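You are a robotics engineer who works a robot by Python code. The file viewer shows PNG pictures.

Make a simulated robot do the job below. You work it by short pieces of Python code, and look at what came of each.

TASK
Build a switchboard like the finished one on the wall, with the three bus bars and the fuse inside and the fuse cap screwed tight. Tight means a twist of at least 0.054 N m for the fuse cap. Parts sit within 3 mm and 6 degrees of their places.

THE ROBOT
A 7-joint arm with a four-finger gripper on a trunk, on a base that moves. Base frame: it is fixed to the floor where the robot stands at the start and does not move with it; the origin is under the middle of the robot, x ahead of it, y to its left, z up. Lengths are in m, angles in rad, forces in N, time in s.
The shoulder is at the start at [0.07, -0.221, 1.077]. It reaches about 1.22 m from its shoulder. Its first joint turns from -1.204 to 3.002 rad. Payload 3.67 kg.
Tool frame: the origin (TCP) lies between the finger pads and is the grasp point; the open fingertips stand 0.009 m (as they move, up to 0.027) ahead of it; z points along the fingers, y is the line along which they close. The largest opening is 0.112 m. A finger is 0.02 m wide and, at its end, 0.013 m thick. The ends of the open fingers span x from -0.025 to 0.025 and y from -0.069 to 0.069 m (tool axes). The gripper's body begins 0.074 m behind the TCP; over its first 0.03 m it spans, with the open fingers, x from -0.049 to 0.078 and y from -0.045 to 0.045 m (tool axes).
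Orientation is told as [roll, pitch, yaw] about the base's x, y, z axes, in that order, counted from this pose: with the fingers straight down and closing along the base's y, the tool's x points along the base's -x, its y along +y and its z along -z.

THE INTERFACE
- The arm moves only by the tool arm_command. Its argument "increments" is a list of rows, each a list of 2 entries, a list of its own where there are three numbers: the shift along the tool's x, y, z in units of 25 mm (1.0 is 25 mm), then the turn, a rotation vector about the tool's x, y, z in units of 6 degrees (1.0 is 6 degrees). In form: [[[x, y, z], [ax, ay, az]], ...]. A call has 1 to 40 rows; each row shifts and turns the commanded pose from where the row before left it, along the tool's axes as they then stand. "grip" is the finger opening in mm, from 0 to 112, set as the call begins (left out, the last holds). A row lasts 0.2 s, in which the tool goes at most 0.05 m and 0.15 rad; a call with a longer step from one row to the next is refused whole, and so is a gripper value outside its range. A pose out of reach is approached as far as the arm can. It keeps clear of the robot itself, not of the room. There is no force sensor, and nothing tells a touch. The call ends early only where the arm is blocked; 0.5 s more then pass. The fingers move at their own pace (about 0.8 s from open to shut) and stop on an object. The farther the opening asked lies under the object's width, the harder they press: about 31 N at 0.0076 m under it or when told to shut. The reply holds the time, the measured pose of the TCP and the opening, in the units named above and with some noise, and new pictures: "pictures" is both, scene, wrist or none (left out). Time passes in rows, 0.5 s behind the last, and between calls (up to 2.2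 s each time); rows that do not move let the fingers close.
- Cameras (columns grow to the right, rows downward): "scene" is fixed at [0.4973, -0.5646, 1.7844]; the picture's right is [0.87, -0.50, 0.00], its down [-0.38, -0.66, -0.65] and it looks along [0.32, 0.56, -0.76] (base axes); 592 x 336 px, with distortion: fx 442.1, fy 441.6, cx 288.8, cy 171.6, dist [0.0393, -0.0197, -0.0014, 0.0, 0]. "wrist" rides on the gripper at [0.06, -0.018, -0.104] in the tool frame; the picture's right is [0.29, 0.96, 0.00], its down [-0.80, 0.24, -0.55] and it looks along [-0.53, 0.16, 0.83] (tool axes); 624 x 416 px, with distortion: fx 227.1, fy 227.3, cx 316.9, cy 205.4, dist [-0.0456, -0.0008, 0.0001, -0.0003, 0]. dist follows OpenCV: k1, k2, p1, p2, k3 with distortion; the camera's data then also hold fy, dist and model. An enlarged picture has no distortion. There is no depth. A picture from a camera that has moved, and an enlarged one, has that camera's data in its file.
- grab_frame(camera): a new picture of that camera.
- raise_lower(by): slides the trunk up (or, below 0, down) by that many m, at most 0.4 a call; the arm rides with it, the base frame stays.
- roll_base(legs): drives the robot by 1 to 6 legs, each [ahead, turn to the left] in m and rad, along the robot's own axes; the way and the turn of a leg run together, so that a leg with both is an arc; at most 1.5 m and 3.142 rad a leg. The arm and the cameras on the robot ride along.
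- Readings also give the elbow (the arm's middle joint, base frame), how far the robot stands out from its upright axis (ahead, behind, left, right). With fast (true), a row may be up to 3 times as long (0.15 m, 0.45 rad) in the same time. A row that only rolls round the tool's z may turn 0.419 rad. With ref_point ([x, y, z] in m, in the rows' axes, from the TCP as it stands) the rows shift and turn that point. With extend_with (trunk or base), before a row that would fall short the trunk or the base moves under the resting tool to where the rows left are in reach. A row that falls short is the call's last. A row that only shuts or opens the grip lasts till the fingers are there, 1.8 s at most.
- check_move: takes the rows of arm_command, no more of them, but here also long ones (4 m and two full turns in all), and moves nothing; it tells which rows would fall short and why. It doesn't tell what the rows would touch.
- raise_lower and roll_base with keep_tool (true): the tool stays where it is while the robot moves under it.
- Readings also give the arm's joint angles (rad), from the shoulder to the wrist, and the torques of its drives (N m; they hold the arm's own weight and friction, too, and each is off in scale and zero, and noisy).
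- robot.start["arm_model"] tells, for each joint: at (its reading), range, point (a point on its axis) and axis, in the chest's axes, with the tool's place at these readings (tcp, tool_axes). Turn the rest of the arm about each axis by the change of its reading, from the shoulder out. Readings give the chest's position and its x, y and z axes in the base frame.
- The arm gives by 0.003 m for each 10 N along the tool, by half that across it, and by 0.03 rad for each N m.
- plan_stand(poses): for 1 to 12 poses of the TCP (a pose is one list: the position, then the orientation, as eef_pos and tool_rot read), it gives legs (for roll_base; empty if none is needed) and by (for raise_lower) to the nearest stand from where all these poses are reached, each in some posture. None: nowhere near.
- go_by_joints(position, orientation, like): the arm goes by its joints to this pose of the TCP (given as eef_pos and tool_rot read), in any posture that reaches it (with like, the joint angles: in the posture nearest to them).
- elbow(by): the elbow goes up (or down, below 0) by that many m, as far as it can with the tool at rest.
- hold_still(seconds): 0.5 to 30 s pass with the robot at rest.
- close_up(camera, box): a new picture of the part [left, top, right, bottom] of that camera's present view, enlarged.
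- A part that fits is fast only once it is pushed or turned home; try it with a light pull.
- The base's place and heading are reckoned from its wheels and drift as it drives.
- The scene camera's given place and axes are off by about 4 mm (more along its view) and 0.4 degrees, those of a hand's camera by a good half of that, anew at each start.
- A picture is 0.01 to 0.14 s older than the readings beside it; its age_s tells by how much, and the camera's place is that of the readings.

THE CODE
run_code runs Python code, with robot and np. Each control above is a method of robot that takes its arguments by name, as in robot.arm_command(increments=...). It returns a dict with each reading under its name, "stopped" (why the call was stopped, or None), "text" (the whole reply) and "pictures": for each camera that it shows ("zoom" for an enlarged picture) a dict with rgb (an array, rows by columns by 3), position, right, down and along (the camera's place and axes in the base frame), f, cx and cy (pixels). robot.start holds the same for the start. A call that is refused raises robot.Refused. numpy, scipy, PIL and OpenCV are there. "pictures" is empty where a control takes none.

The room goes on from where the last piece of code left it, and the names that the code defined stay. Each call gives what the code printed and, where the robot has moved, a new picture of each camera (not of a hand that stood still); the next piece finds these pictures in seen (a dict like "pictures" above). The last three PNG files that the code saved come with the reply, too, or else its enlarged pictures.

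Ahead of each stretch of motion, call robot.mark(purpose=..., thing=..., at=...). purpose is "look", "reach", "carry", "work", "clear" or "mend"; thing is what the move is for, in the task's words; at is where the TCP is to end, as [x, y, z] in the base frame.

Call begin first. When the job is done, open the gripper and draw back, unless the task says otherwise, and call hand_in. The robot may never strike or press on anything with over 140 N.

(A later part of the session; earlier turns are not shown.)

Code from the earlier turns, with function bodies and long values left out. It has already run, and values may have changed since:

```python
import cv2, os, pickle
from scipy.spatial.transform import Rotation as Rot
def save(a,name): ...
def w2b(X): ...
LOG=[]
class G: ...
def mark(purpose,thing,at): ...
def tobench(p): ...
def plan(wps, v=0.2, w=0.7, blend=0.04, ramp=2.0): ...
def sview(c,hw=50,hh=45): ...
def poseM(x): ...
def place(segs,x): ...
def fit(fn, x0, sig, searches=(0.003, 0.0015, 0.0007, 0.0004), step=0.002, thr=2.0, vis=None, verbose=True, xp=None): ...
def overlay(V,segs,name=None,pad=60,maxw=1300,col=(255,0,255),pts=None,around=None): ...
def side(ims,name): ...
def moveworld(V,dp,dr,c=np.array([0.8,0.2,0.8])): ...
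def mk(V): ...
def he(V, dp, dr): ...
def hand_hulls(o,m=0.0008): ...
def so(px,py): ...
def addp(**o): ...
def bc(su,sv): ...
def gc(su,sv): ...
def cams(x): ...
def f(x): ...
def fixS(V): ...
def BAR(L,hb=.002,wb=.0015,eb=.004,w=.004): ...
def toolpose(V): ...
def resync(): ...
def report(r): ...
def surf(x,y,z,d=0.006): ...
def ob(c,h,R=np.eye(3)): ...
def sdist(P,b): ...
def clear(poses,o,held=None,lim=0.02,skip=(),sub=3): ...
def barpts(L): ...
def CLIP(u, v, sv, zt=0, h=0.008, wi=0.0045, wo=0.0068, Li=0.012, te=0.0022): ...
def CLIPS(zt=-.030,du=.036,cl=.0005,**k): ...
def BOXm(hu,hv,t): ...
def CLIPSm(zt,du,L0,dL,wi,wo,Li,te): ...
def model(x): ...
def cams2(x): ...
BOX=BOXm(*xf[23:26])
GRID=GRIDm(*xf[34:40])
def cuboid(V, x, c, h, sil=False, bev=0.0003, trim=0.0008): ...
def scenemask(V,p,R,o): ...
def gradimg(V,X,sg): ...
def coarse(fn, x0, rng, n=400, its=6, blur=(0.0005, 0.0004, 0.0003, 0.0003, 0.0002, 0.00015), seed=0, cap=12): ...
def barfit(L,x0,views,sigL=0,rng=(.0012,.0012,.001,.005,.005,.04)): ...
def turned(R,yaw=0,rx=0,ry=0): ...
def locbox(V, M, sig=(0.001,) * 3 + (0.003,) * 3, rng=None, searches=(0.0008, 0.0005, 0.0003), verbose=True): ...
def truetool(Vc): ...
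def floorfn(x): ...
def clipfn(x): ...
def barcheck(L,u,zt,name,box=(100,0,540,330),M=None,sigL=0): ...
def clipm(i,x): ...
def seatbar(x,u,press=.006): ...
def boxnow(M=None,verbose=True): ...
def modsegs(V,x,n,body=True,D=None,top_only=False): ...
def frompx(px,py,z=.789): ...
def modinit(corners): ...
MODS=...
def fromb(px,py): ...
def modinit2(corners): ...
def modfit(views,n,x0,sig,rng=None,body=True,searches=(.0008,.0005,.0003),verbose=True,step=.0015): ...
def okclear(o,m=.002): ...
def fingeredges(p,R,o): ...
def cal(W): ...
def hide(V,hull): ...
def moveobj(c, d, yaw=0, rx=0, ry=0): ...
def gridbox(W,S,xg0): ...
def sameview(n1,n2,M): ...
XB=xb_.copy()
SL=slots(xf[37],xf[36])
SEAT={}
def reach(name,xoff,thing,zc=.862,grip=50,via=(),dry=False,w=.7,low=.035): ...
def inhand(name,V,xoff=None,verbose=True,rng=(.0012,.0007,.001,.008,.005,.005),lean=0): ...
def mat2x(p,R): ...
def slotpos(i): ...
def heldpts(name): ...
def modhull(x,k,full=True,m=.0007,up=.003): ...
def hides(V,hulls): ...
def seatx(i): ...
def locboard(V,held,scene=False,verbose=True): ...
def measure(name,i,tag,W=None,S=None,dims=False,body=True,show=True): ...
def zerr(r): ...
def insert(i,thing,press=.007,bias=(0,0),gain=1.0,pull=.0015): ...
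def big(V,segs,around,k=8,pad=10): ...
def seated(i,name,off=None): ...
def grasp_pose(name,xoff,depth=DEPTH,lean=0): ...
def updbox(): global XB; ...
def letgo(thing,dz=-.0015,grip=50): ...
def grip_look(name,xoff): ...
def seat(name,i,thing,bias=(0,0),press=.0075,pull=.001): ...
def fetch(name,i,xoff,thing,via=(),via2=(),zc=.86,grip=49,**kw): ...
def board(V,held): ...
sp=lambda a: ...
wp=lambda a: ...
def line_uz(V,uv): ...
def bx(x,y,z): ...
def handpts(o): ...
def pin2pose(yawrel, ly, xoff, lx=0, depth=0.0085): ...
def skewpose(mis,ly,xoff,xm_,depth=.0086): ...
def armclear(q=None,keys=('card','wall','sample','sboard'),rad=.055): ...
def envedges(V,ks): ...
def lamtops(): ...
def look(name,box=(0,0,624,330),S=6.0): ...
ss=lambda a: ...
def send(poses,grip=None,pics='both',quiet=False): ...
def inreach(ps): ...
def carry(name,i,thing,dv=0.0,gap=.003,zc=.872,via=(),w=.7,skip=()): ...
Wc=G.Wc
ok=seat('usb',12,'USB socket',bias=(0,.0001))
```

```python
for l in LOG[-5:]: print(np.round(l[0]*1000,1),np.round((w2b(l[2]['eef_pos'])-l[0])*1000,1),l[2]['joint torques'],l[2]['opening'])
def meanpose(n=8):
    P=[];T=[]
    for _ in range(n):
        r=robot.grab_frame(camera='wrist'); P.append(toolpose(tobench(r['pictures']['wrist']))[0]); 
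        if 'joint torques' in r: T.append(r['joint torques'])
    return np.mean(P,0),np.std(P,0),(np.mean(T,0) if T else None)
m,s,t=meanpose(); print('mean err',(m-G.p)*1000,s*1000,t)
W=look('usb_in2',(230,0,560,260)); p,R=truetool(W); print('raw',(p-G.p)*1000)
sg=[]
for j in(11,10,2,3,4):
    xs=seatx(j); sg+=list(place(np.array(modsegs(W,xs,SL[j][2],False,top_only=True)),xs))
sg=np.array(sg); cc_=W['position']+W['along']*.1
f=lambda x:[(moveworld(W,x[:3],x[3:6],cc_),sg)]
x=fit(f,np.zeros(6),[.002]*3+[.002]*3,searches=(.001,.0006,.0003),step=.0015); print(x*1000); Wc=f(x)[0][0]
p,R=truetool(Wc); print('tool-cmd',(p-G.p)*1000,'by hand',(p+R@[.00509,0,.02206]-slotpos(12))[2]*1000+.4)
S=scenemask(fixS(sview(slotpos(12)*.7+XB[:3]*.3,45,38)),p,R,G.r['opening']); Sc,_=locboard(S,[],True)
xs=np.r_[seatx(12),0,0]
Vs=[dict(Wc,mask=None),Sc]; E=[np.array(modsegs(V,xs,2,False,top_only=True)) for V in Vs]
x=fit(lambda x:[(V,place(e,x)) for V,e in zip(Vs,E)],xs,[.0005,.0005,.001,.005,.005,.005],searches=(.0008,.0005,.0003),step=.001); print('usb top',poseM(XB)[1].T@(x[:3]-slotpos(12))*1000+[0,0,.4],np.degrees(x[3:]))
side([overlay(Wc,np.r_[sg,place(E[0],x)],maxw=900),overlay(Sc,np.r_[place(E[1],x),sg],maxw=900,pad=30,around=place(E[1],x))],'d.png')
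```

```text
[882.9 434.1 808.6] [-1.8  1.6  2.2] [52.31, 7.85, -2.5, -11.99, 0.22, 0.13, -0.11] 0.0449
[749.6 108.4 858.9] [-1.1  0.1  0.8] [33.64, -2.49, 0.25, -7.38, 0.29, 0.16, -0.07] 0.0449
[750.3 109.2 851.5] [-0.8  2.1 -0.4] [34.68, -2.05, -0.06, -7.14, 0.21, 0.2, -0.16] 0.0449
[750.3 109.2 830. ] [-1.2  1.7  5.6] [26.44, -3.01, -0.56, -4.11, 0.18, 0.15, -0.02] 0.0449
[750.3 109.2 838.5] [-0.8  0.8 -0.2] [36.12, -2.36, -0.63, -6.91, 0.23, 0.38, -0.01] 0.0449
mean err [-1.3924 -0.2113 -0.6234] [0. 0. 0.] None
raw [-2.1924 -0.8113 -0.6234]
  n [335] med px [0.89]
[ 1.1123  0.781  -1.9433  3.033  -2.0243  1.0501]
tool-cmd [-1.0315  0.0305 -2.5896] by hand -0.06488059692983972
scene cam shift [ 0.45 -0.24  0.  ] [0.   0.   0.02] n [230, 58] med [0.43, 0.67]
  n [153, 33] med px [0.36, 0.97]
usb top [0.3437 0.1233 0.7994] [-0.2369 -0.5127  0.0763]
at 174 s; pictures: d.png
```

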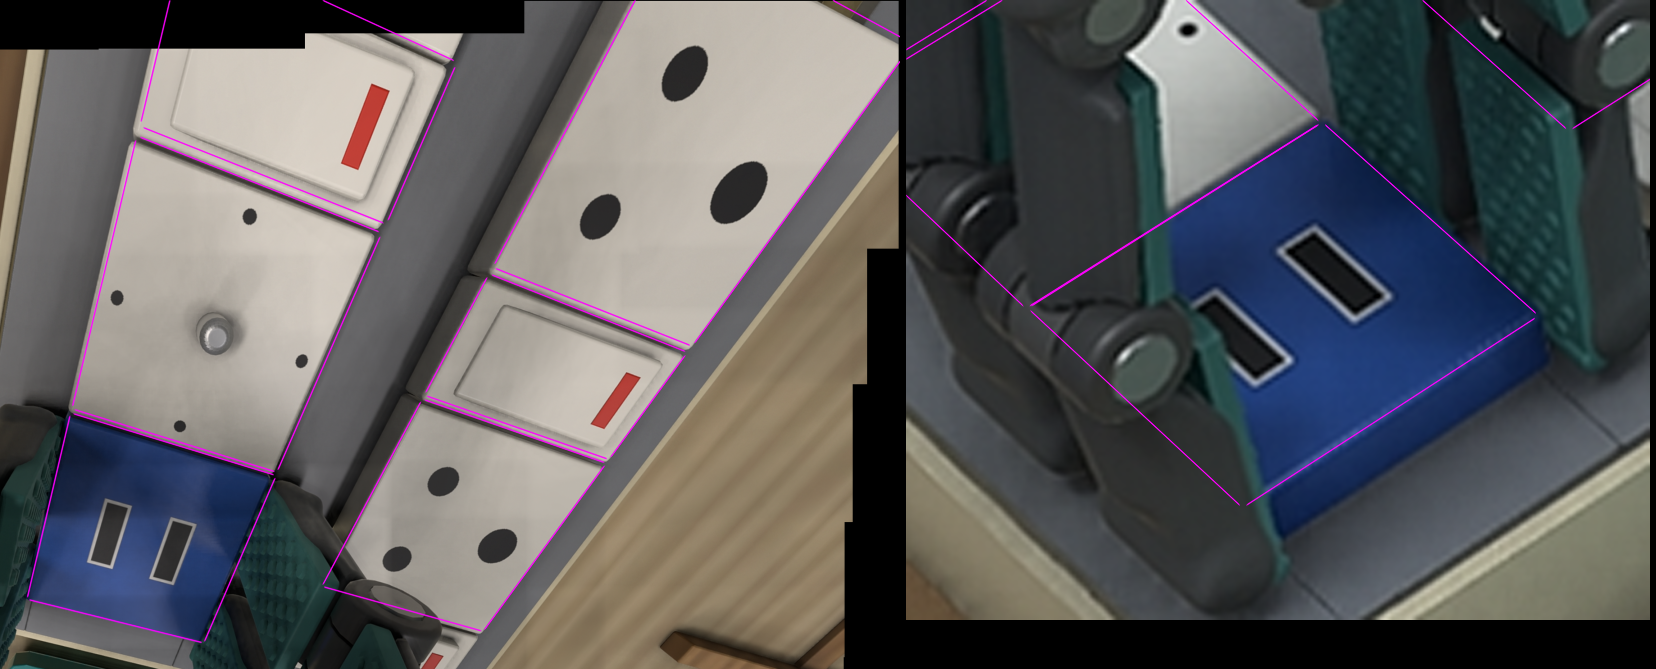

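```python
S=scenemask(fixS(sview(XB[:3],62,50)),p,R,G.r['opening']); B=board(S,[]); c0=XB[:3].copy()
def fn(x): return [(dict(S,mask=m),(M-c0)@Rot.from_rotvec([x[4],x[5],x[3]]).as_matrix().T+c0+x[:3]) for m,M in B]
x=fit(fn,np.zeros(6),[.0004,.0004,.001,.002,.008,.008],searches=(.0012,.0008,.0005),step=.003); print(np.round(x*1000,2))
for d in([-.07,-.12],[.07,-.12],[-.07,.12],[.07,.12]): print(d,np.round((x[2]+x[4]*d[1]-x[5]*d[0])*1000,2))
Zc=robot.close_up(camera='scene',box=[180,160,240,200])['pictures']['zoom']; Spull=S
o=fn(np.zeros(6)); save(overlay(S,np.r_[o[0][1],o[1][1]],maxw=1300,pad=30),'d.png')
```

```text
n [235, 57] med px [0.38, 0.8]
[-0.55  0.21  0.36  0.91  4.84 -1.2 ]
[-0.07, -0.12] -0.31
[0.07, -0.12] -0.14
[-0.07, 0.12] 0.85
[0.07, 0.12] 1.02
at 174 s; pictures: d.png
```

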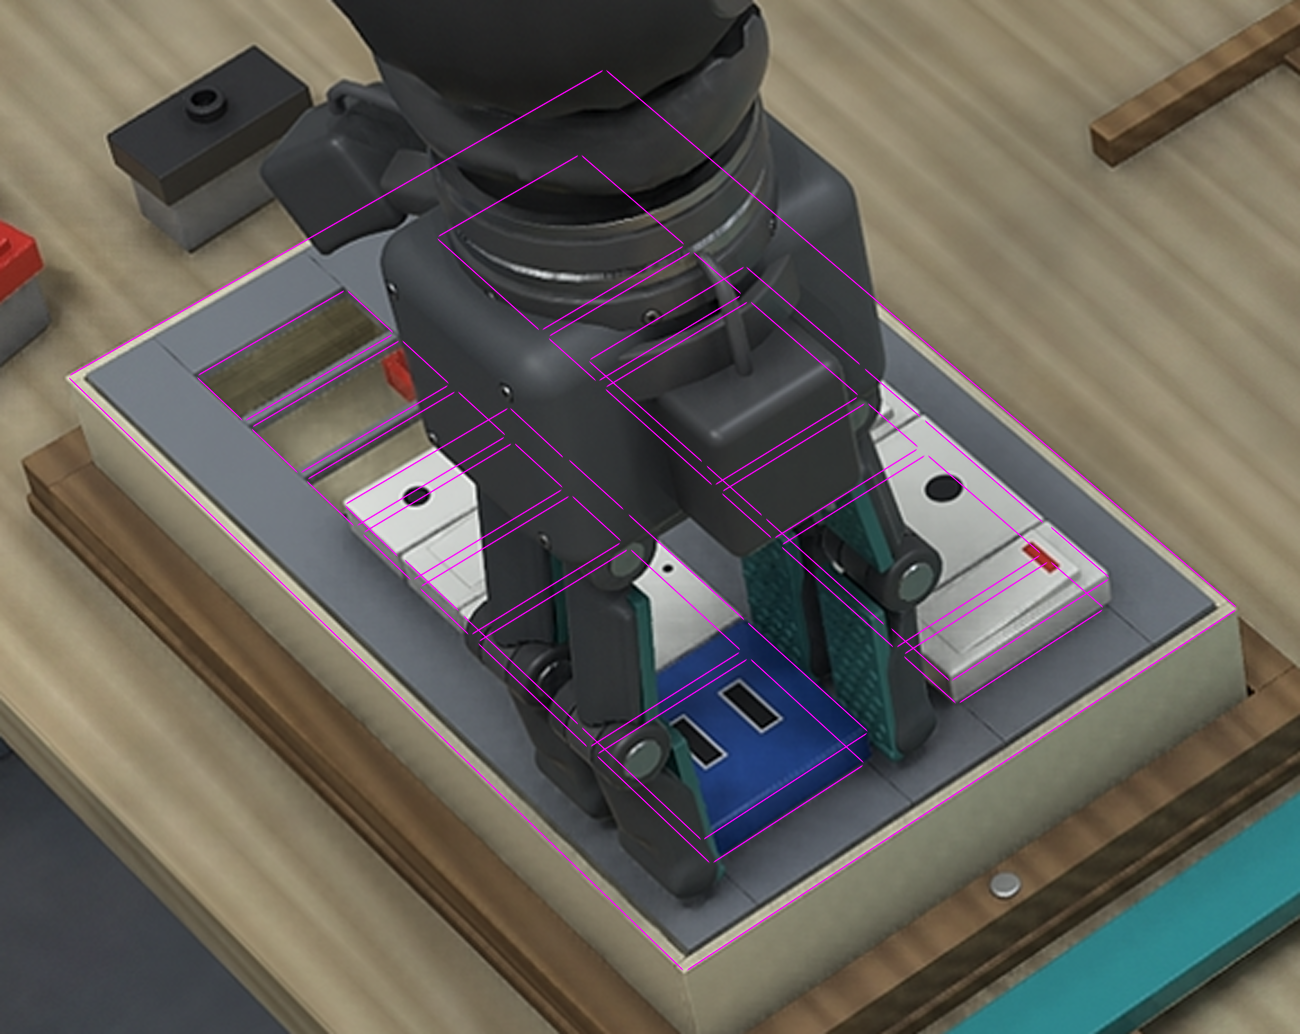

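```python
W=look('usb_in2',(200,0,560,280)); p0,R0_=truetool(W)
sg=[]
for j in(11,10,2,3,4):
    xs=seatx(j); sg+=list(place(np.array(modsegs(W,xs,SL[j][2],False,top_only=True)),xs))
sg=np.r_[np.array(sg),place(BOX[:4],XB)]; cc_=W['position']+W['along']*.1
Wm=hides(W,[modhull(np.r_[seatx(12)],2,False,.001)])
f=lambda x:[(moveworld(Wm,x[:3],x[3:6],cc_),sg)]
for seed in range(3):
    x=coarse(lambda x:[(Wm,(sg-cc_-x[:3])@Rot.from_rotvec(x[3:6]).as_matrix()+cc_)],np.zeros(6),[.0015]*3+[.002]*3,seed=seed,n=800)
    x=fit(f,x,[.002]*3+[.002]*3,searches=(.0005,.0003),step=.0015,xp=np.zeros(6)); Wc=f(x)[0][0]
    p,R=truetool(Wc); xs=np.r_[seatx(12),0,0]; e=np.array(modsegs(Wc,xs,2,False,top_only=True))
    xm=fit(lambda x:[(dict(Wc,mask=None),place(e,x))],xs,[.001,.001,.002,.005,.003,.003],searches=(.0008,.0005,.0003),step=.001)
    print(np.round(x*1000,2),'tool-cmd',np.round((p-G.p)*1000,2),'by hand',round((p+R@[.00509,0,.02206]-slotpos(12))[2]*1000+.4,2),'top',np.round(poseM(XB)[1].T@(xm[:3]-slotpos(12))*1000+[0,0,.4],2),'in hand',np.round(R.T@(xm[:3]-p)*1000,2))
save(overlay(Wc,np.r_[sg,place(e,xm)],maxw=1500),'d.png')
```

```text
n [406] med px [0.55]
  n [165] med px [0.24]
[ 1.99  2.28 -2.12 -1.96  3.68 -2.76] tool-cmd [-0.3   1.43 -2.73] by hand -0.23 top [ 0.39  0.45 -0.47] in hand [ 4.96  0.01 22.3 ]
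  n [407] med px [0.54]
  n [165] med px [0.24]
[ 1.98  2.28 -2.12 -2.01  3.6  -2.74] tool-cmd [-0.3   1.43 -2.73] by hand -0.23 top [ 0.4   0.45 -0.47] in hand [ 4.96  0.01 22.3 ]
  n [406] med px [0.55]
  n [165] med px [0.24]
[ 1.99  2.28 -2.12 -1.94  3.63 -2.69] tool-cmd [-0.3   1.43 -2.73] by hand -0.23 top [ 0.4   0.45 -0.47] in hand [ 4.96  0.01 22.3 ]
at 174 s; pictures: d.png
```

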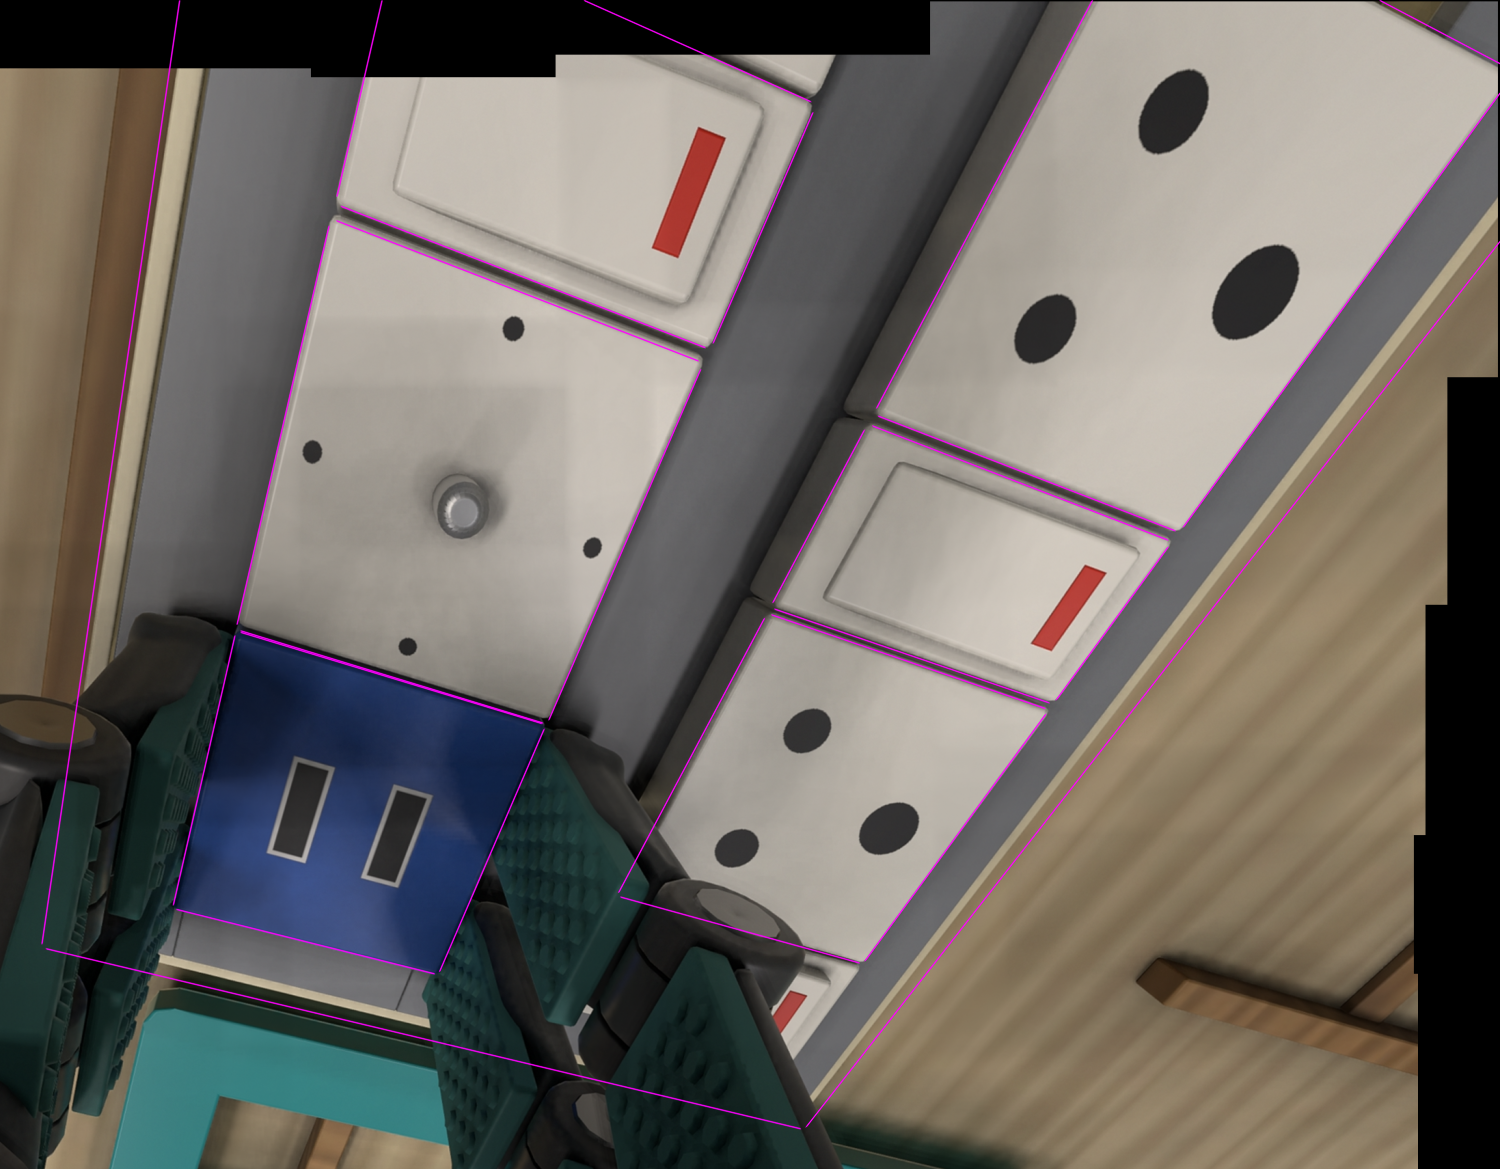

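```python
S=scenemask(fixS(sview(XB[:3],62,50)),p,R,G.r['opening'])
print(np.round(GRID[:4]*1000,1),np.round(BOX*1000,1))
g4=place(GRID[:4],XB); b4=place(BOX[:4],XB)
ims=[]
for d in([-.075,-.115],[.075,-.115],[-.075,.115]):
    c=XB[:3]+np.r_[d,0]; ims.append(overlay(S,np.r_[g4,b4][:1]*0+c,around=np.array([c,c]),pad=70,maxw=560))
ims2=[]
for d in([-.075,-.115],[.075,-.115],[-.075,.115]):
    c=XB[:3]+np.r_[d,0]; ims2.append(overlay(S,np.r_[g4,b4],around=np.array([c,c]),pad=70,maxw=560))
save(np.vstack([np.hstack(ims),np.hstack(ims2)]),'d.png')
# separate fits: rim / grid / module tops
c0=XB[:3].copy()
B=board(S,[])
for nm,m,M in(('rim',B[0][0],b4),('gridwin',B[0][0],place(GRID[4:],XB)),('gridedge',B[0][0],g4),('tops',B[1][0],B[1][1])):
    x=fit(lambda x:[(dict(S,mask=m),(M-c0)@Rot.from_rotvec([x[1],x[2],0]).as_matrix().T+c0+[0,0,x[0]])],np.zeros(3),[.002,.01,.01],searches=(.0012,.0008,.0005),step=.003); print(nm,np.round(x*1000,2))
```

```text
[[[-0.1 -0.1  0. ]
  [-0.1  0.1  0. ]]

 [[ 0.1 -0.1  0. ]
  [ 0.1  0.1  0. ]]

 [[-0.1 -0.1  0. ]
  [ 0.1 -0.1  0. ]]

 ...

 [[ 0.1 -0.1  0. ]
  [ 0.1  0.1  0. ]]

 [[-0.1 -0.1  0. ]
  [ 0.1 -0.1  0. ]]

 [[-0.1  0.1  0. ]
  [ 0.1  0.1  0. ]]] [[[-0.1 -0.1  0. ]
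  [-0.1  0.1  0. ]]

 [[ 0.1 -0.1  0. ]
  [ 0.1  0.1  0. ]]

 [[-0.1 -0.1  0. ]
  [ 0.1 -0.1  0. ]]

 ...

 [[ 0.1 -0.1  0. ]
  [ 0.1  0.1  0. ]]

 [[-0.1 -0.1  0. ]
  [ 0.1 -0.1  0. ]]

 [[-0.1  0.1  0. ]
  [ 0.1  0.1  0. ]]]
  n [180] med px [0.45]
rim [-0.61 -0.47 -3.22]
  n [54] med px [0.32]
gridwin [ 1.08  1.53 -1.48]
  n [168] med px [0.62]
gridedge [  0.48  13.14 -15.08]
  n [59] med px [0.28]
tops [ 1.33  2.2  -8.52]
at 174 s; pictures: d.png
```

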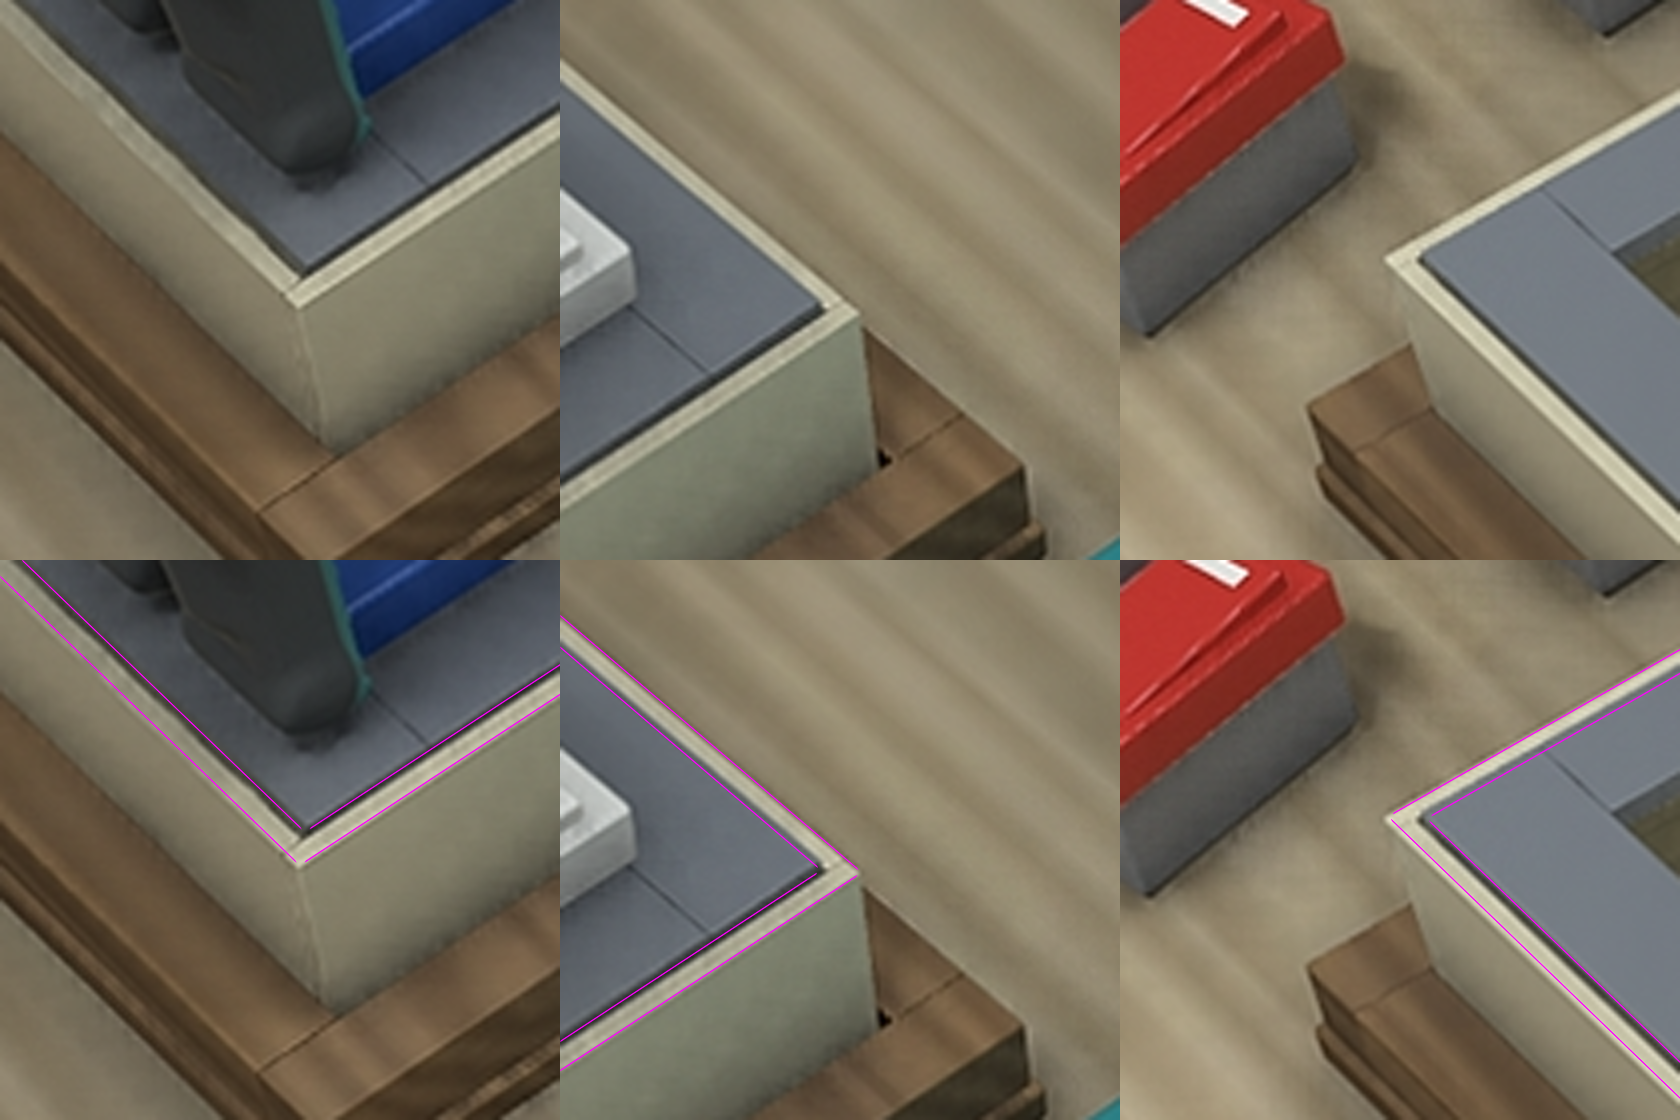

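```python
for i,l in enumerate(LOG):
    if abs(l[0][0]-.785)<.08 and abs(l[0][1]-.19)<.13 and l[0][2]<.87:
        e=(w2b(l[2]['eef_pos'])-l[0])*1000
        try: ec=(toolpose(tobench(l[3]))[0]-l[0])[2]*1000
        except Exception as ex: ec=np.nan
        print(i,l[2]['clock'],np.round(l[0]*1000,1),'errz %.1f cam %.1f  z %.1f'%(e[2],ec,l[0][2]*1000+np.nanmean([e[2],ec])),np.round(l[2]['joint torques'],1)[[0,3]],l[2]['opening'])
```

```text
3 12.4 [819.8 193.2 817. ] errz -1.0 cam -1.1  z 815.9 [41.9 -8.1] 0.0078
4 13.2 [818.6 191.4 807.8] errz 0.5 cam 0.8  z 808.4 [43.5 -7.8] 0.0078
5 14.5 [818.2 191.4 793.3] errz 6.2 cam 5.0  z 798.9 [33.6 -5.4] 0.0078
6 15.4 [818.2 191.4 788.3] errz 11.2 cam 10.3  z 799.0 [27.  -3.7] 0.0078
7 16.6 [818.2 191.4 801.3] errz -0.8 cam -1.8  z 800.0 [44.1 -8.3] 0.0078
8 17.0 [819.7 192.4 799.6] errz -0.5 cam nan  z 799.1 [43.6 -8. ] 0.0078
9 17.9 [819.7 192.4 799.6] errz -0.3 cam nan  z 799.3 [42.4 -8.1] 0.0204
12 25.9 [747.4 193.1 807.8] errz 0.5 cam -0.8  z 807.6 [39.3 -6.2] 0.0082
13 27.3 [747.9 190.8 790.7] errz 6.1 cam 7.1  z 797.3 [27.6 -4.2] 0.0082
14 28.2 [747.9 190.8 799.5] errz -1.9 cam -1.6  z 797.7 [40.1 -6.8] 0.0082
15 28.8 [747.9 190.8 797.9] errz -1.7 cam nan  z 796.2 [39.4 -5.2] 0.0082
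16 29.4 [747.9 190.8 797.9] errz -1.8 cam nan  z 796.1 [38.4 -6.7] 0.0163
19 36.9 [783.2 192.9 807.8] errz 0.0 cam 0.4  z 808.0 [40.8 -6.8] 0.0083
20 38.2 [784.2 191.3 790.7] errz 7.4 cam 7.6  z 798.2 [29.8 -5. ] 0.0083
21 39.0 [784.2 191.3 799.9] errz -1.7 cam nan  z 798.2 [42.9 -7.4] 0.0083
22 39.8 [784.2 191.3 798.9] errz -1.0 cam nan  z 797.9 [40.7 -7.7] 0.0314
26 50.3 [761.3 193.  841.5] errz -2.0 cam -1.5  z 839.7 [38.  -6.9] 0.0256
27 51.1 [762.3 192.9 836.4] errz -1.3 cam -0.1  z 835.7 [37.5 -6.2] 0.0256
28 52.6 [761.8 193.5 825.1] errz 5.8 cam 4.7  z 830.3 [26.6 -1.8] 0.0256
29 53.5 [761.8 193.5 832.4] errz -1.3 cam -2.4  z 830.5 [40.1 -7.9] 0.0256
30 54.2 [761.8 193.5 831.4] errz -0.8 cam nan  z 830.6 [36.8 -6.2] 0.0307
31 55.3 [756.8 193.5 853.4] errz -0.9 cam nan  z 852.5 [36.  -6.4] 0.0307
34 63.6 [815.4 119.  854.9] errz -1.7 cam -1.5  z 853.3 [37.  -8.5] 0.0444
35 64.7 [816.  119.5 847.6] errz -0.3 cam -0.9  z 847.0 [38.  -7.8] 0.0444
36 65.6 [816.  119.5 826.6] errz 6.5 cam 5.6  z 832.7 [28.4 -4.9] 0.0444
37 66.4 [816.  119.5 835.1] errz 0.5 cam -1.0  z 834.9 [37.9 -7.3] 0.0444
38 67.2 [816.  119.5 822.6] errz 9.7 cam 10.4  z 832.7 [24.1 -2.8] 0.0444
39 68.2 [816.  119.5 834.8] errz -1.1 cam -1.9  z 833.3 [38.8 -8.4] 0.0444
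40 69.4 [816.  119.5 836.4] errz -0.9 cam nan  z 835.5 [38.2 -7.6] 0.0493
41 71.0 [816.  119.5 836.4] errz -0.5 cam -1.2  z 835.6 [39.4 -8.5] 0.0445
42 71.6 [816.  119.5 828.4] errz 7.3 cam 6.7  z 835.4 [28.2 -5.2] 0.0445
43 72.5 [816.  119.5 837.9] errz -0.9 cam -2.0  z 836.5 [40.3 -8.5] 0.0445
44 74.0 [816.  119.5 836.4] errz -1.2 cam nan  z 835.2 [39.5 -8.4] 0.0491
47 81.3 [816.6 141.6 856.7] errz -0.7 cam 0.1  z 856.4 [38.2 -8.1] 0.0444
48 82.5 [816.4 141.9 848.7] errz -0.9 cam -0.3  z 848.1 [39.6 -8.3] 0.0444
49 83.4 [816.4 141.9 827.2] errz 7.6 cam 6.6  z 834.3 [27.4 -4.8] 0.0444
50 84.0 [816.4 141.9 835.7] errz -0.8 cam -1.8  z 834.4 [41.7 -8. ] 0.0444
51 84.8 [816.5 141.  834.2] errz 0.3 cam nan  z 834.5 [39.2 -8.1] 0.0489
54 91.4 [816.5 188.6 856.9] errz -0.4 cam -0.7  z 856.3 [40.8 -8.8] 0.0443
55 92.5 [818.  188.2 849.1] errz -0.3 cam -1.1  z 848.4 [ 40.4 -10.2] 0.0443
56 93.8 [818.  188.2 827.6] errz 7.5 cam 6.0  z 834.4 [31.8 -7.6] 0.0443
57 94.4 [818.  188.2 836.1] errz -0.9 cam -2.3  z 834.5 [ 44.8 -11.6] 0.0443
58 95.2 [818.  188.2 834.9] errz -0.6 cam nan  z 834.3 [42.1 -8.2] 0.0492
61 102.7 [816.8 210.3 856.2] errz 0.9 cam 0.8  z 857.0 [41.3 -9.6] 0.0448
62 103.7 [818.1 209.4 849. ] errz 0.9 cam 0.9  z 849.9 [41.1 -9.8] 0.0448
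63 104.8 [818.1 209.4 827.5] errz 7.9 cam 7.4  z 835.2 [29.5 -5.4] 0.0448
64 105.6 [818.1 209.4 836. ] errz -0.5 cam -0.9  z 835.3 [ 45.5 -10.7] 0.0448
65 106.4 [818.1 209.4 834.8] errz 0.2 cam nan  z 835.0 [42.3 -8. ] 0.0555
69 125.4 [746.7 225.2 861.7] errz -1.4 cam -0.3  z 860.9 [37.6 -8.6] 0.0497
70 126.5 [745.  224.9 852.9] errz -0.5 cam -1.9  z 851.7 [38.7 -8.3] 0.0497
71 127.4 [745.  224.9 831.9] errz 5.6 cam 6.0  z 837.7 [28.6 -3.6] 0.0497
72 128.0 [745.  224.9 839.9] errz -2.3 cam -2.0  z 837.8 [40.2 -8. ] 0.0497
73 128.7 [745.  224.9 838.3] errz -0.9 cam nan  z 837.4 [39.  -7.5] 0.0542
77 141.9 [751.1 175.1 856. ] errz 34.5 cam 33.8  z 890.2 [34.2 -8.4] 0.0444
78 144.2 [751.1 175.1 868. ] errz 0.1 cam 1.0  z 868.5 [34.4 -9. ] 0.0444
79 145.2 [751.1 175.1 856. ] errz -0.2 cam -1.5  z 855.1 [36.2 -7.5] 0.0444
80 146.5 [751.4 176.  848.6] errz 0.9 cam -0.3  z 848.9 [35.4 -8.2] 0.0444
81 147.8 [751.4 176.  827.1] errz 7.3 cam 6.5  z 834.0 [26.9 -3.9] 0.0444
82 148.4 [751.4 176.  835.6] errz -1.1 cam -1.9  z 834.1 [40.3 -7.9] 0.0444
83 149.3 [751.4 176.  834.4] errz 1.4 cam nan  z 835.8 [36.2 -7.8] 0.0491
86 155.8 [750.6 153.5 857.6] errz 0.9 cam 0.3  z 858.2 [35.  -7.2] 0.0443
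87 156.9 [751.  153.6 849.8] errz 0.6 cam 1.1  z 850.7 [36.6 -7.9] 0.0443
88 157.9 [751.  153.6 828.3] errz 8.1 cam 7.0  z 835.8 [24.8 -4. ] 0.0443
89 158.5 [751.  153.6 836.8] errz -0.2 cam -1.4  z 836.0 [39.3 -7.9] 0.0443
90 159.3 [751.  153.6 835.6] errz 0.8 cam nan  z 836.4 [37.  -6.9] 0.0488
96 170.9 [749.6 108.4 858.9] errz 0.8 cam 0.6  z 859.6 [33.6 -7.4] 0.0449
97 172.0 [750.3 109.2 851.5] errz -0.4 cam -0.5  z 851.0 [34.7 -7.1] 0.0449
98 173.0 [750.3 109.2 830. ] errz 5.6 cam 6.1  z 835.8 [26.4 -4.1] 0.0449
99 173.9 [750.3 109.2 838.5] errz -0.2 cam -0.6  z 838.1 [36.1 -6.9] 0.0449
at 174 s; pictures: none, as the robot has not moved
```

```python
def gridlift():
    S=scenemask(fixS(sview(XB[:3],62,50)),G.p,G.R,G.r['opening']); B=board(S,[]); c0=XB[:3].copy(); out={}
    for nm,m,M in(('rim',B[0][0],place(BOX[:4],XB)),('gridwin',B[0][0],place(GRID[4:],XB)),('tops',B[1][0],B[1][1])):
        x=fit(lambda x:[(dict(S,mask=m),M+[0,0,x[0]])],np.zeros(1),[.002],searches=(.0012,.0008,.0005),step=.003,verbose=False); out[nm]=round(x[0]*1000,2)
    print('apparent lift',out); return S
gridlift()
xy=G.p[:2].copy(); mark('mend','grid',np.r_[xy,.8358])
r=send([(np.r_[xy,z],G.R) for z in(.8355,.8315,.828)],pics='wrist'); gridlift()
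r=send([(np.r_[xy,z],G.R) for z in(.833,.8372)]); S=gridlift()
save(np.hstack([overlay(S,np.zeros((1,2,3))+c,around=np.array([c,c]),pad=70,maxw=560) for c in XB[:3]+np.array([[-.075,-.115,0],[.075,-.115,0],[-.075,.115,0]])]),'d.png')
```

```text
apparent lift {'rim': np.float64(-0.57), 'gridwin': np.float64(1.15), 'tops': np.float64(1.16)}
t 174.6 stop None p [748.9 110.6 837.1] err [-1.4  1.4  9.1] rot err [-0.04 -0.06  0.01] open 44.9
  q [ 2.62  0.02 -0.02  2.35 -0.   -0.26  2.11] tau [23.06 -2.36 -0.04 -3.16  0.32  0.7  -0.07] chest z 1.0773
  by cam: err [-1.14 -0.24  8.08] rot [-0.03 -0.05  0.03]
apparent lift {'rim': np.float64(-0.59), 'gridwin': np.float64(-0.34), 'tops': np.float64(-0.66)}
t 175.2 stop None p [749.1 110.6 837.2] err [-1.2  1.4  0. ] rot err [-0.1   0.05  0.12] open 44.9
  q [ 2.62  0.02 -0.02  2.36 -0.   -0.26  2.11] tau [36.98 -2.6  -0.62 -6.74  0.24  0.21 -0.17] chest z 1.0770
  by cam: err [-0.97 -0.27 -0.99] rot [-0.08 -0.01  0.05]
apparent lift {'rim': np.float64(-0.53), 'gridwin': np.float64(-0.37), 'tops': np.float64(-0.4)}
at 175 s; pictures: scene, wrist, d.png
```

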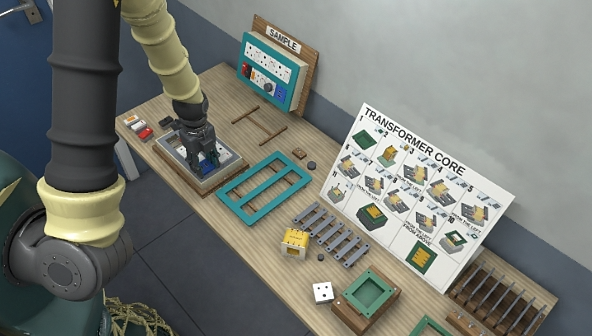

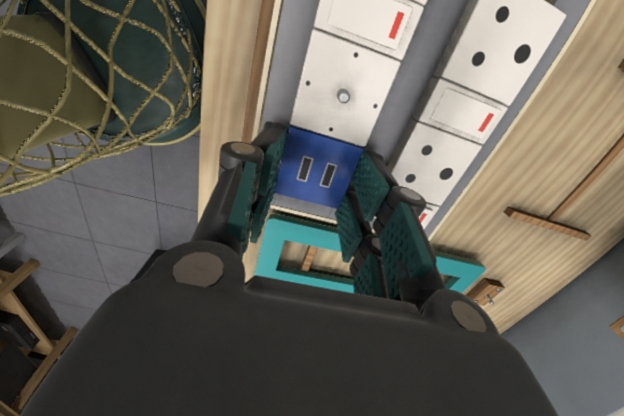

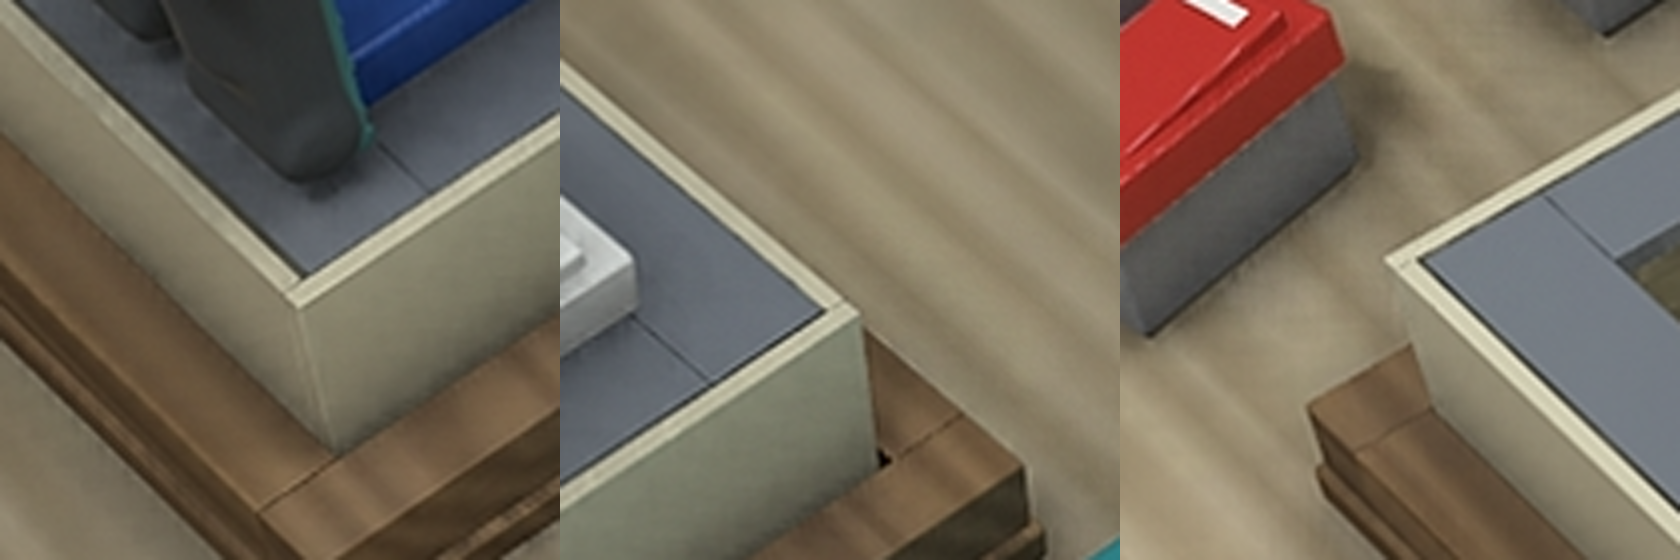

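```python
SEAT[12]=('usb',np.r_[SL[12][0]+.0003,SL[12][1]+.0002,.0096,0]); SEAT[11]=('dim',np.r_[SL[11][0]+.0003,SL[11][1]+.0002,.0096,0])
def letgo(thing,dz=-.001,grip=49,up=.014):
    mark('clear',thing,G.p+[0,0,up]); p=G.p+[0,0,dz]
    send([(p,G.R),(p,G.R),(p+[0,0,up*.35],G.R),(p+[0,0,up],G.R)],grip=grip,pics='none',quiet=True)
def reach(name,xoff,thing,zc=.872,grip=60,via=(),dry=False,w=.7,low=.03):
    T,Rg=grasp_pose(name,xoff)
    wps=[(np.r_[G.p[:2],max(zc,G.p[2]+.012)],G.R,.15)]+list(via)+[(np.r_[T[:2],zc-.006],Rg),(T+[0,0,.018],Rg,.13),(T,Rg,.055)]
    ps=plan(wps,blend=[.02]+[.06]*len(via)+[low,0],w=w); o=clear(ps,grip/1000,lim=.01)
    if dry: return ps
    okclear({k:v for k,v in o.items() if v[1]>0},.0025); inreach(ps)
    mark('reach',thing,T); r=send(ps,grip=grip,pics='wrist')
    assert w2b(r['eef_pos'])[2]-T[2]<.0028,'stopped high'
    r=send([(G.p,G.R)],grip=0); assert .041<r['opening']<.0455
def ez(r): return np.mean([w2b(r['eef_pos'])[2],toolpose(tobench(r['pictures']['wrist']))[0][2]])-G.p[2]
def insert(i,thing,press=.0075,bias=(0,0),gain=1.0,pull=.0012):
    x=G.x; d=np.r_[(slotpos(i)-G.foot)[:2]*gain+bias,0]; gap=G.foot[2]-XB[2]; eh=ez(G.r)
    pn,Rn=moveobj(G.foot,d,XB[3]-x[3]); zs=pn[2]-gap-.018
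    mark('work',thing,np.r_[pn[:2],zs])
    dz=[min(gap-.0015,.002),gap-.0008,gap+.002,gap+.004]
    r=send([(pn-[0,0,z],Rn) for z in dz],pics='wrist',quiet=True); e=ez(r)
    print('entry: lag %.1f mm'%((e-eh)*1000),np.round(r['joint torques'],1))
    if e-eh>.0022: print('NOT IN'); return False
    z0=(e+eh)/2
    r=send([(np.r_[pn[:2],z],Rn) for z in(G.p[2]-.006,zs+.001,zs-press*.6,zs-press)],pics='wrist',quiet=True); e=ez(r)-z0; zp=G.p[2]+e+z0
    print('press: lag %.1f mm'%(e*1000),np.round(r['joint torques'],1))
    if e>press+.002: print('NOT HOME'); return False
    zs=min(zs,G.p[2]+e+.0004); G.zs=zs; G.z0=z0
    r=send([(np.r_[pn[:2],z],Rn) for z in(zs-press*.4,zs+pull)],quiet=True); print('pull: lag %.1f mm, rise %.1f mm'%((ez(r)-z0)*1000,(G.p[2]+ez(r)-zp)*1000),np.round(r['joint torques'],1))
    return True
def seat(name,i,thing,bias=(0,0),press=.0078,pull=.0012):
    hp=G.hp.copy(); ok=insert(i,thing,bias=bias,press=press,pull=pull)
    x=measure(name,i,name+'_in',body=not ok)
    p,R=G.tool; z=(p+R@hp-slotpos(i))[2]; print('height over seat by the hand: %.2f mm'%(z*1000+.4))
    if ok: seated(i,name)
    gridlift(); return ok
MODS['ind']=(1,np.r_[MODS['ind'][1][:3],-.066])
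letgo('USB socket')
reach('ind',-.0162,'indicator',zc=.878); im=grip_look('ind',-.0162); updbox()
carry('ind',8,'indicator',dv=.0005,zc=.876); x=measure('ind',8,'ind_h'); side([cv2.imread('a.png')[...,::-1],im],'b.png'); os.remove('a.png')
```

```text
clearance {'hand:ind': (7.9, 14)} of 16
t 180.1 stop None p [710.  482.5 807.7] err [-1.3  1.8 -1.7] rot err [-0.01 -0.17  0.15] open 59.6
  q [ 2.37 -0.28  0.4   1.75 -0.16 -0.59  2.8 ] tau [ 46.48  12.9    1.1  -10.33   0.2    0.13  -0.14] chest z 1.0778
  by cam: err [0.02 1.77 0.52] rot [-0.04 -0.1   0.22]
t 181.1 stop None p [710.3 482.4 809.5] err [-1.   1.7  0.1] rot err [-0.01 -0.17  0.15] open 44.1
  q [ 2.37 -0.28  0.4   1.75 -0.16 -0.59  2.8 ] tau [ 45.11  12.59   1.41 -10.84   0.15   0.07  -0.04] chest z 1.0778
  by cam: err [-0.62  0.09  0.05] rot [ 0.13 -0.12  0.23]
in hand [-16.45   0.03  21.6 ] [-0.38 -0.25 -0.13]
scene cam shift [0.37 0.21 0.  ] [ 0.    0.   -0.11] n [426, 216] med [0.17, 0.3]
box now [782.81 193.29 804.37  -6.03]
clearance {'held:table': (2.8, 0), 'held:seat9': (1.3, 11), 'held:box': (3.3, 11)} of 12
t 183.9 stop None p [751.5 255.3 857.9] err [0.7 1.1 0.5] rot err [-0.16  0.04 -0.21] open 44.1
  q [ 2.58 -0.02  0.22  2.15 -0.22 -0.44  2.55] tau [39.82  2.65  1.95 -8.94  0.21  0.08 -0.05] chest z 1.0780
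  by cam: err [-0.58  1.95  0.38] rot [-0.05  0.02 -0.18]
hand cam shift [ 1.08 -1.22  0.52] [-0.    0.14  0.07] n [305, 91] med [0.6, 0.68]
scene cam shift [0.03 0.03 0.  ] [ 0.  0. -0.] n [276, 201] med [0.19, 0.35]
  n [227, 184] med px [0.39, 0.36]
tool-cmd [-0.34  0.12  0.89] [-0.05  0.16 -0.11] in hand [-16.28  -0.13  21.29]
top-slot [-0.08 -0.23 22.53] foot [-0.23 -0.35  4.53] yaw,rx,ry [-0.28 -0.24  0.3 ]
at 184 s; pictures: scene, wrist, b.png
```

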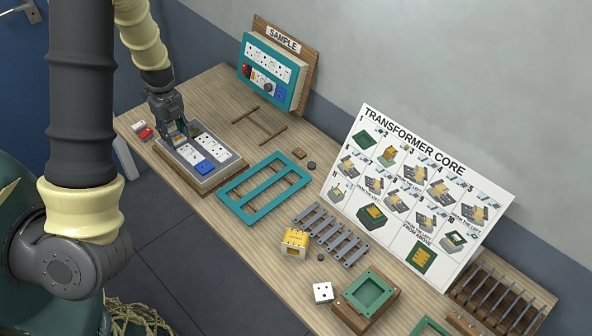

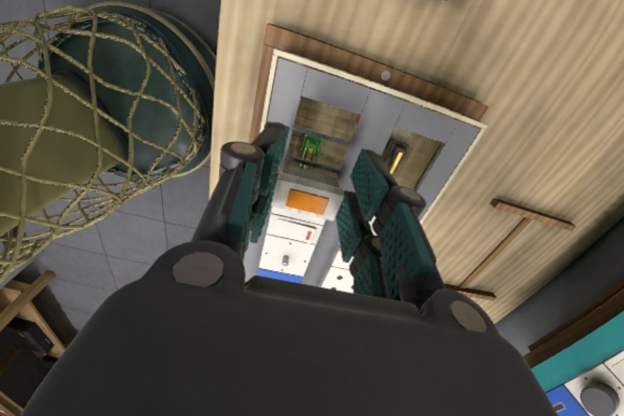

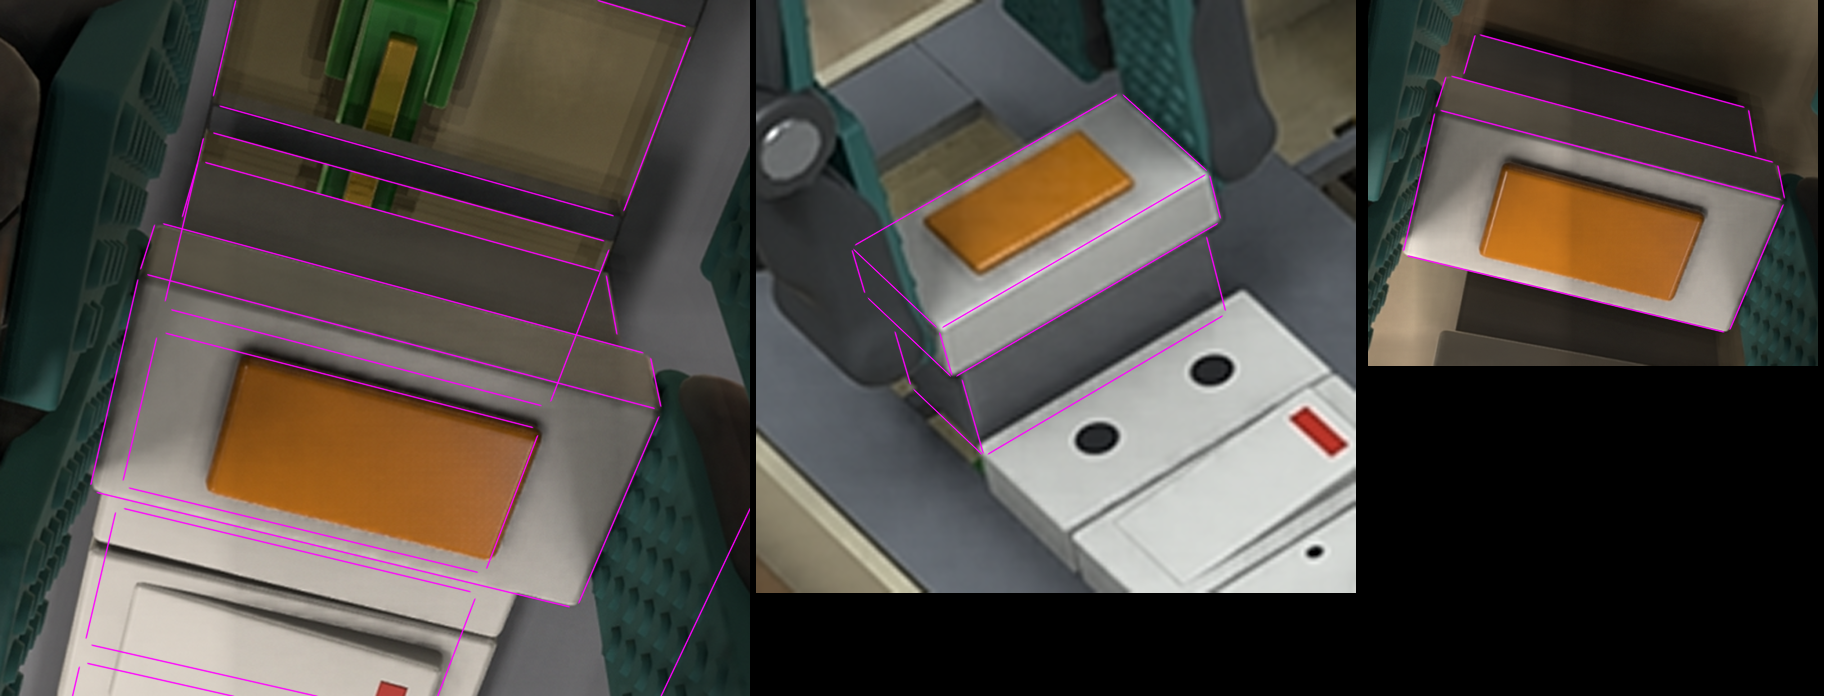

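```python
ok=seat('ind',8,'indicator'); print(ok)
```

```text
entry: lag 0.2 mm [39.4  2.8  1.  -8.8  0.3  0.1 -0.1]
press: lag 7.4 mm [26.4  0.4  0.8 -4.9  0.2  0.8 -0.1]
pull: lag -1.4 mm, rise 0.2 mm [42.6  3.3  3.1 -8.8  0.5  0.5  0. ]
hand cam shift [ 0.99 -0.41 -0.39] [-0.03 -0.11  0.14] n [270, 62] med [0.64, 1.07]
scene cam shift [ 0.11 -0.27  0.  ] [0.   0.   0.03] n [287, 197] med [0.1, 0.47]
  n [116, 90] med px [0.63, 0.42]
tool-cmd [-0.65 -0.35 -1.15] [-0.11 -0.41 -0.01] in hand [-16.85  -0.07  21.17]
top-slot [ 0.15 -0.95 -0.72] foot [  0.24  -1.16 -18.72] yaw,rx,ry [ 0.11 -0.45 -0.18]
height over seat by the hand: -0.44 mm
apparent lift {'rim': np.float64(0.04), 'gridwin': np.float64(0.36), 'tops': np.float64(0.05)}
True
at 187 s; pictures: scene, wrist, a.png
```

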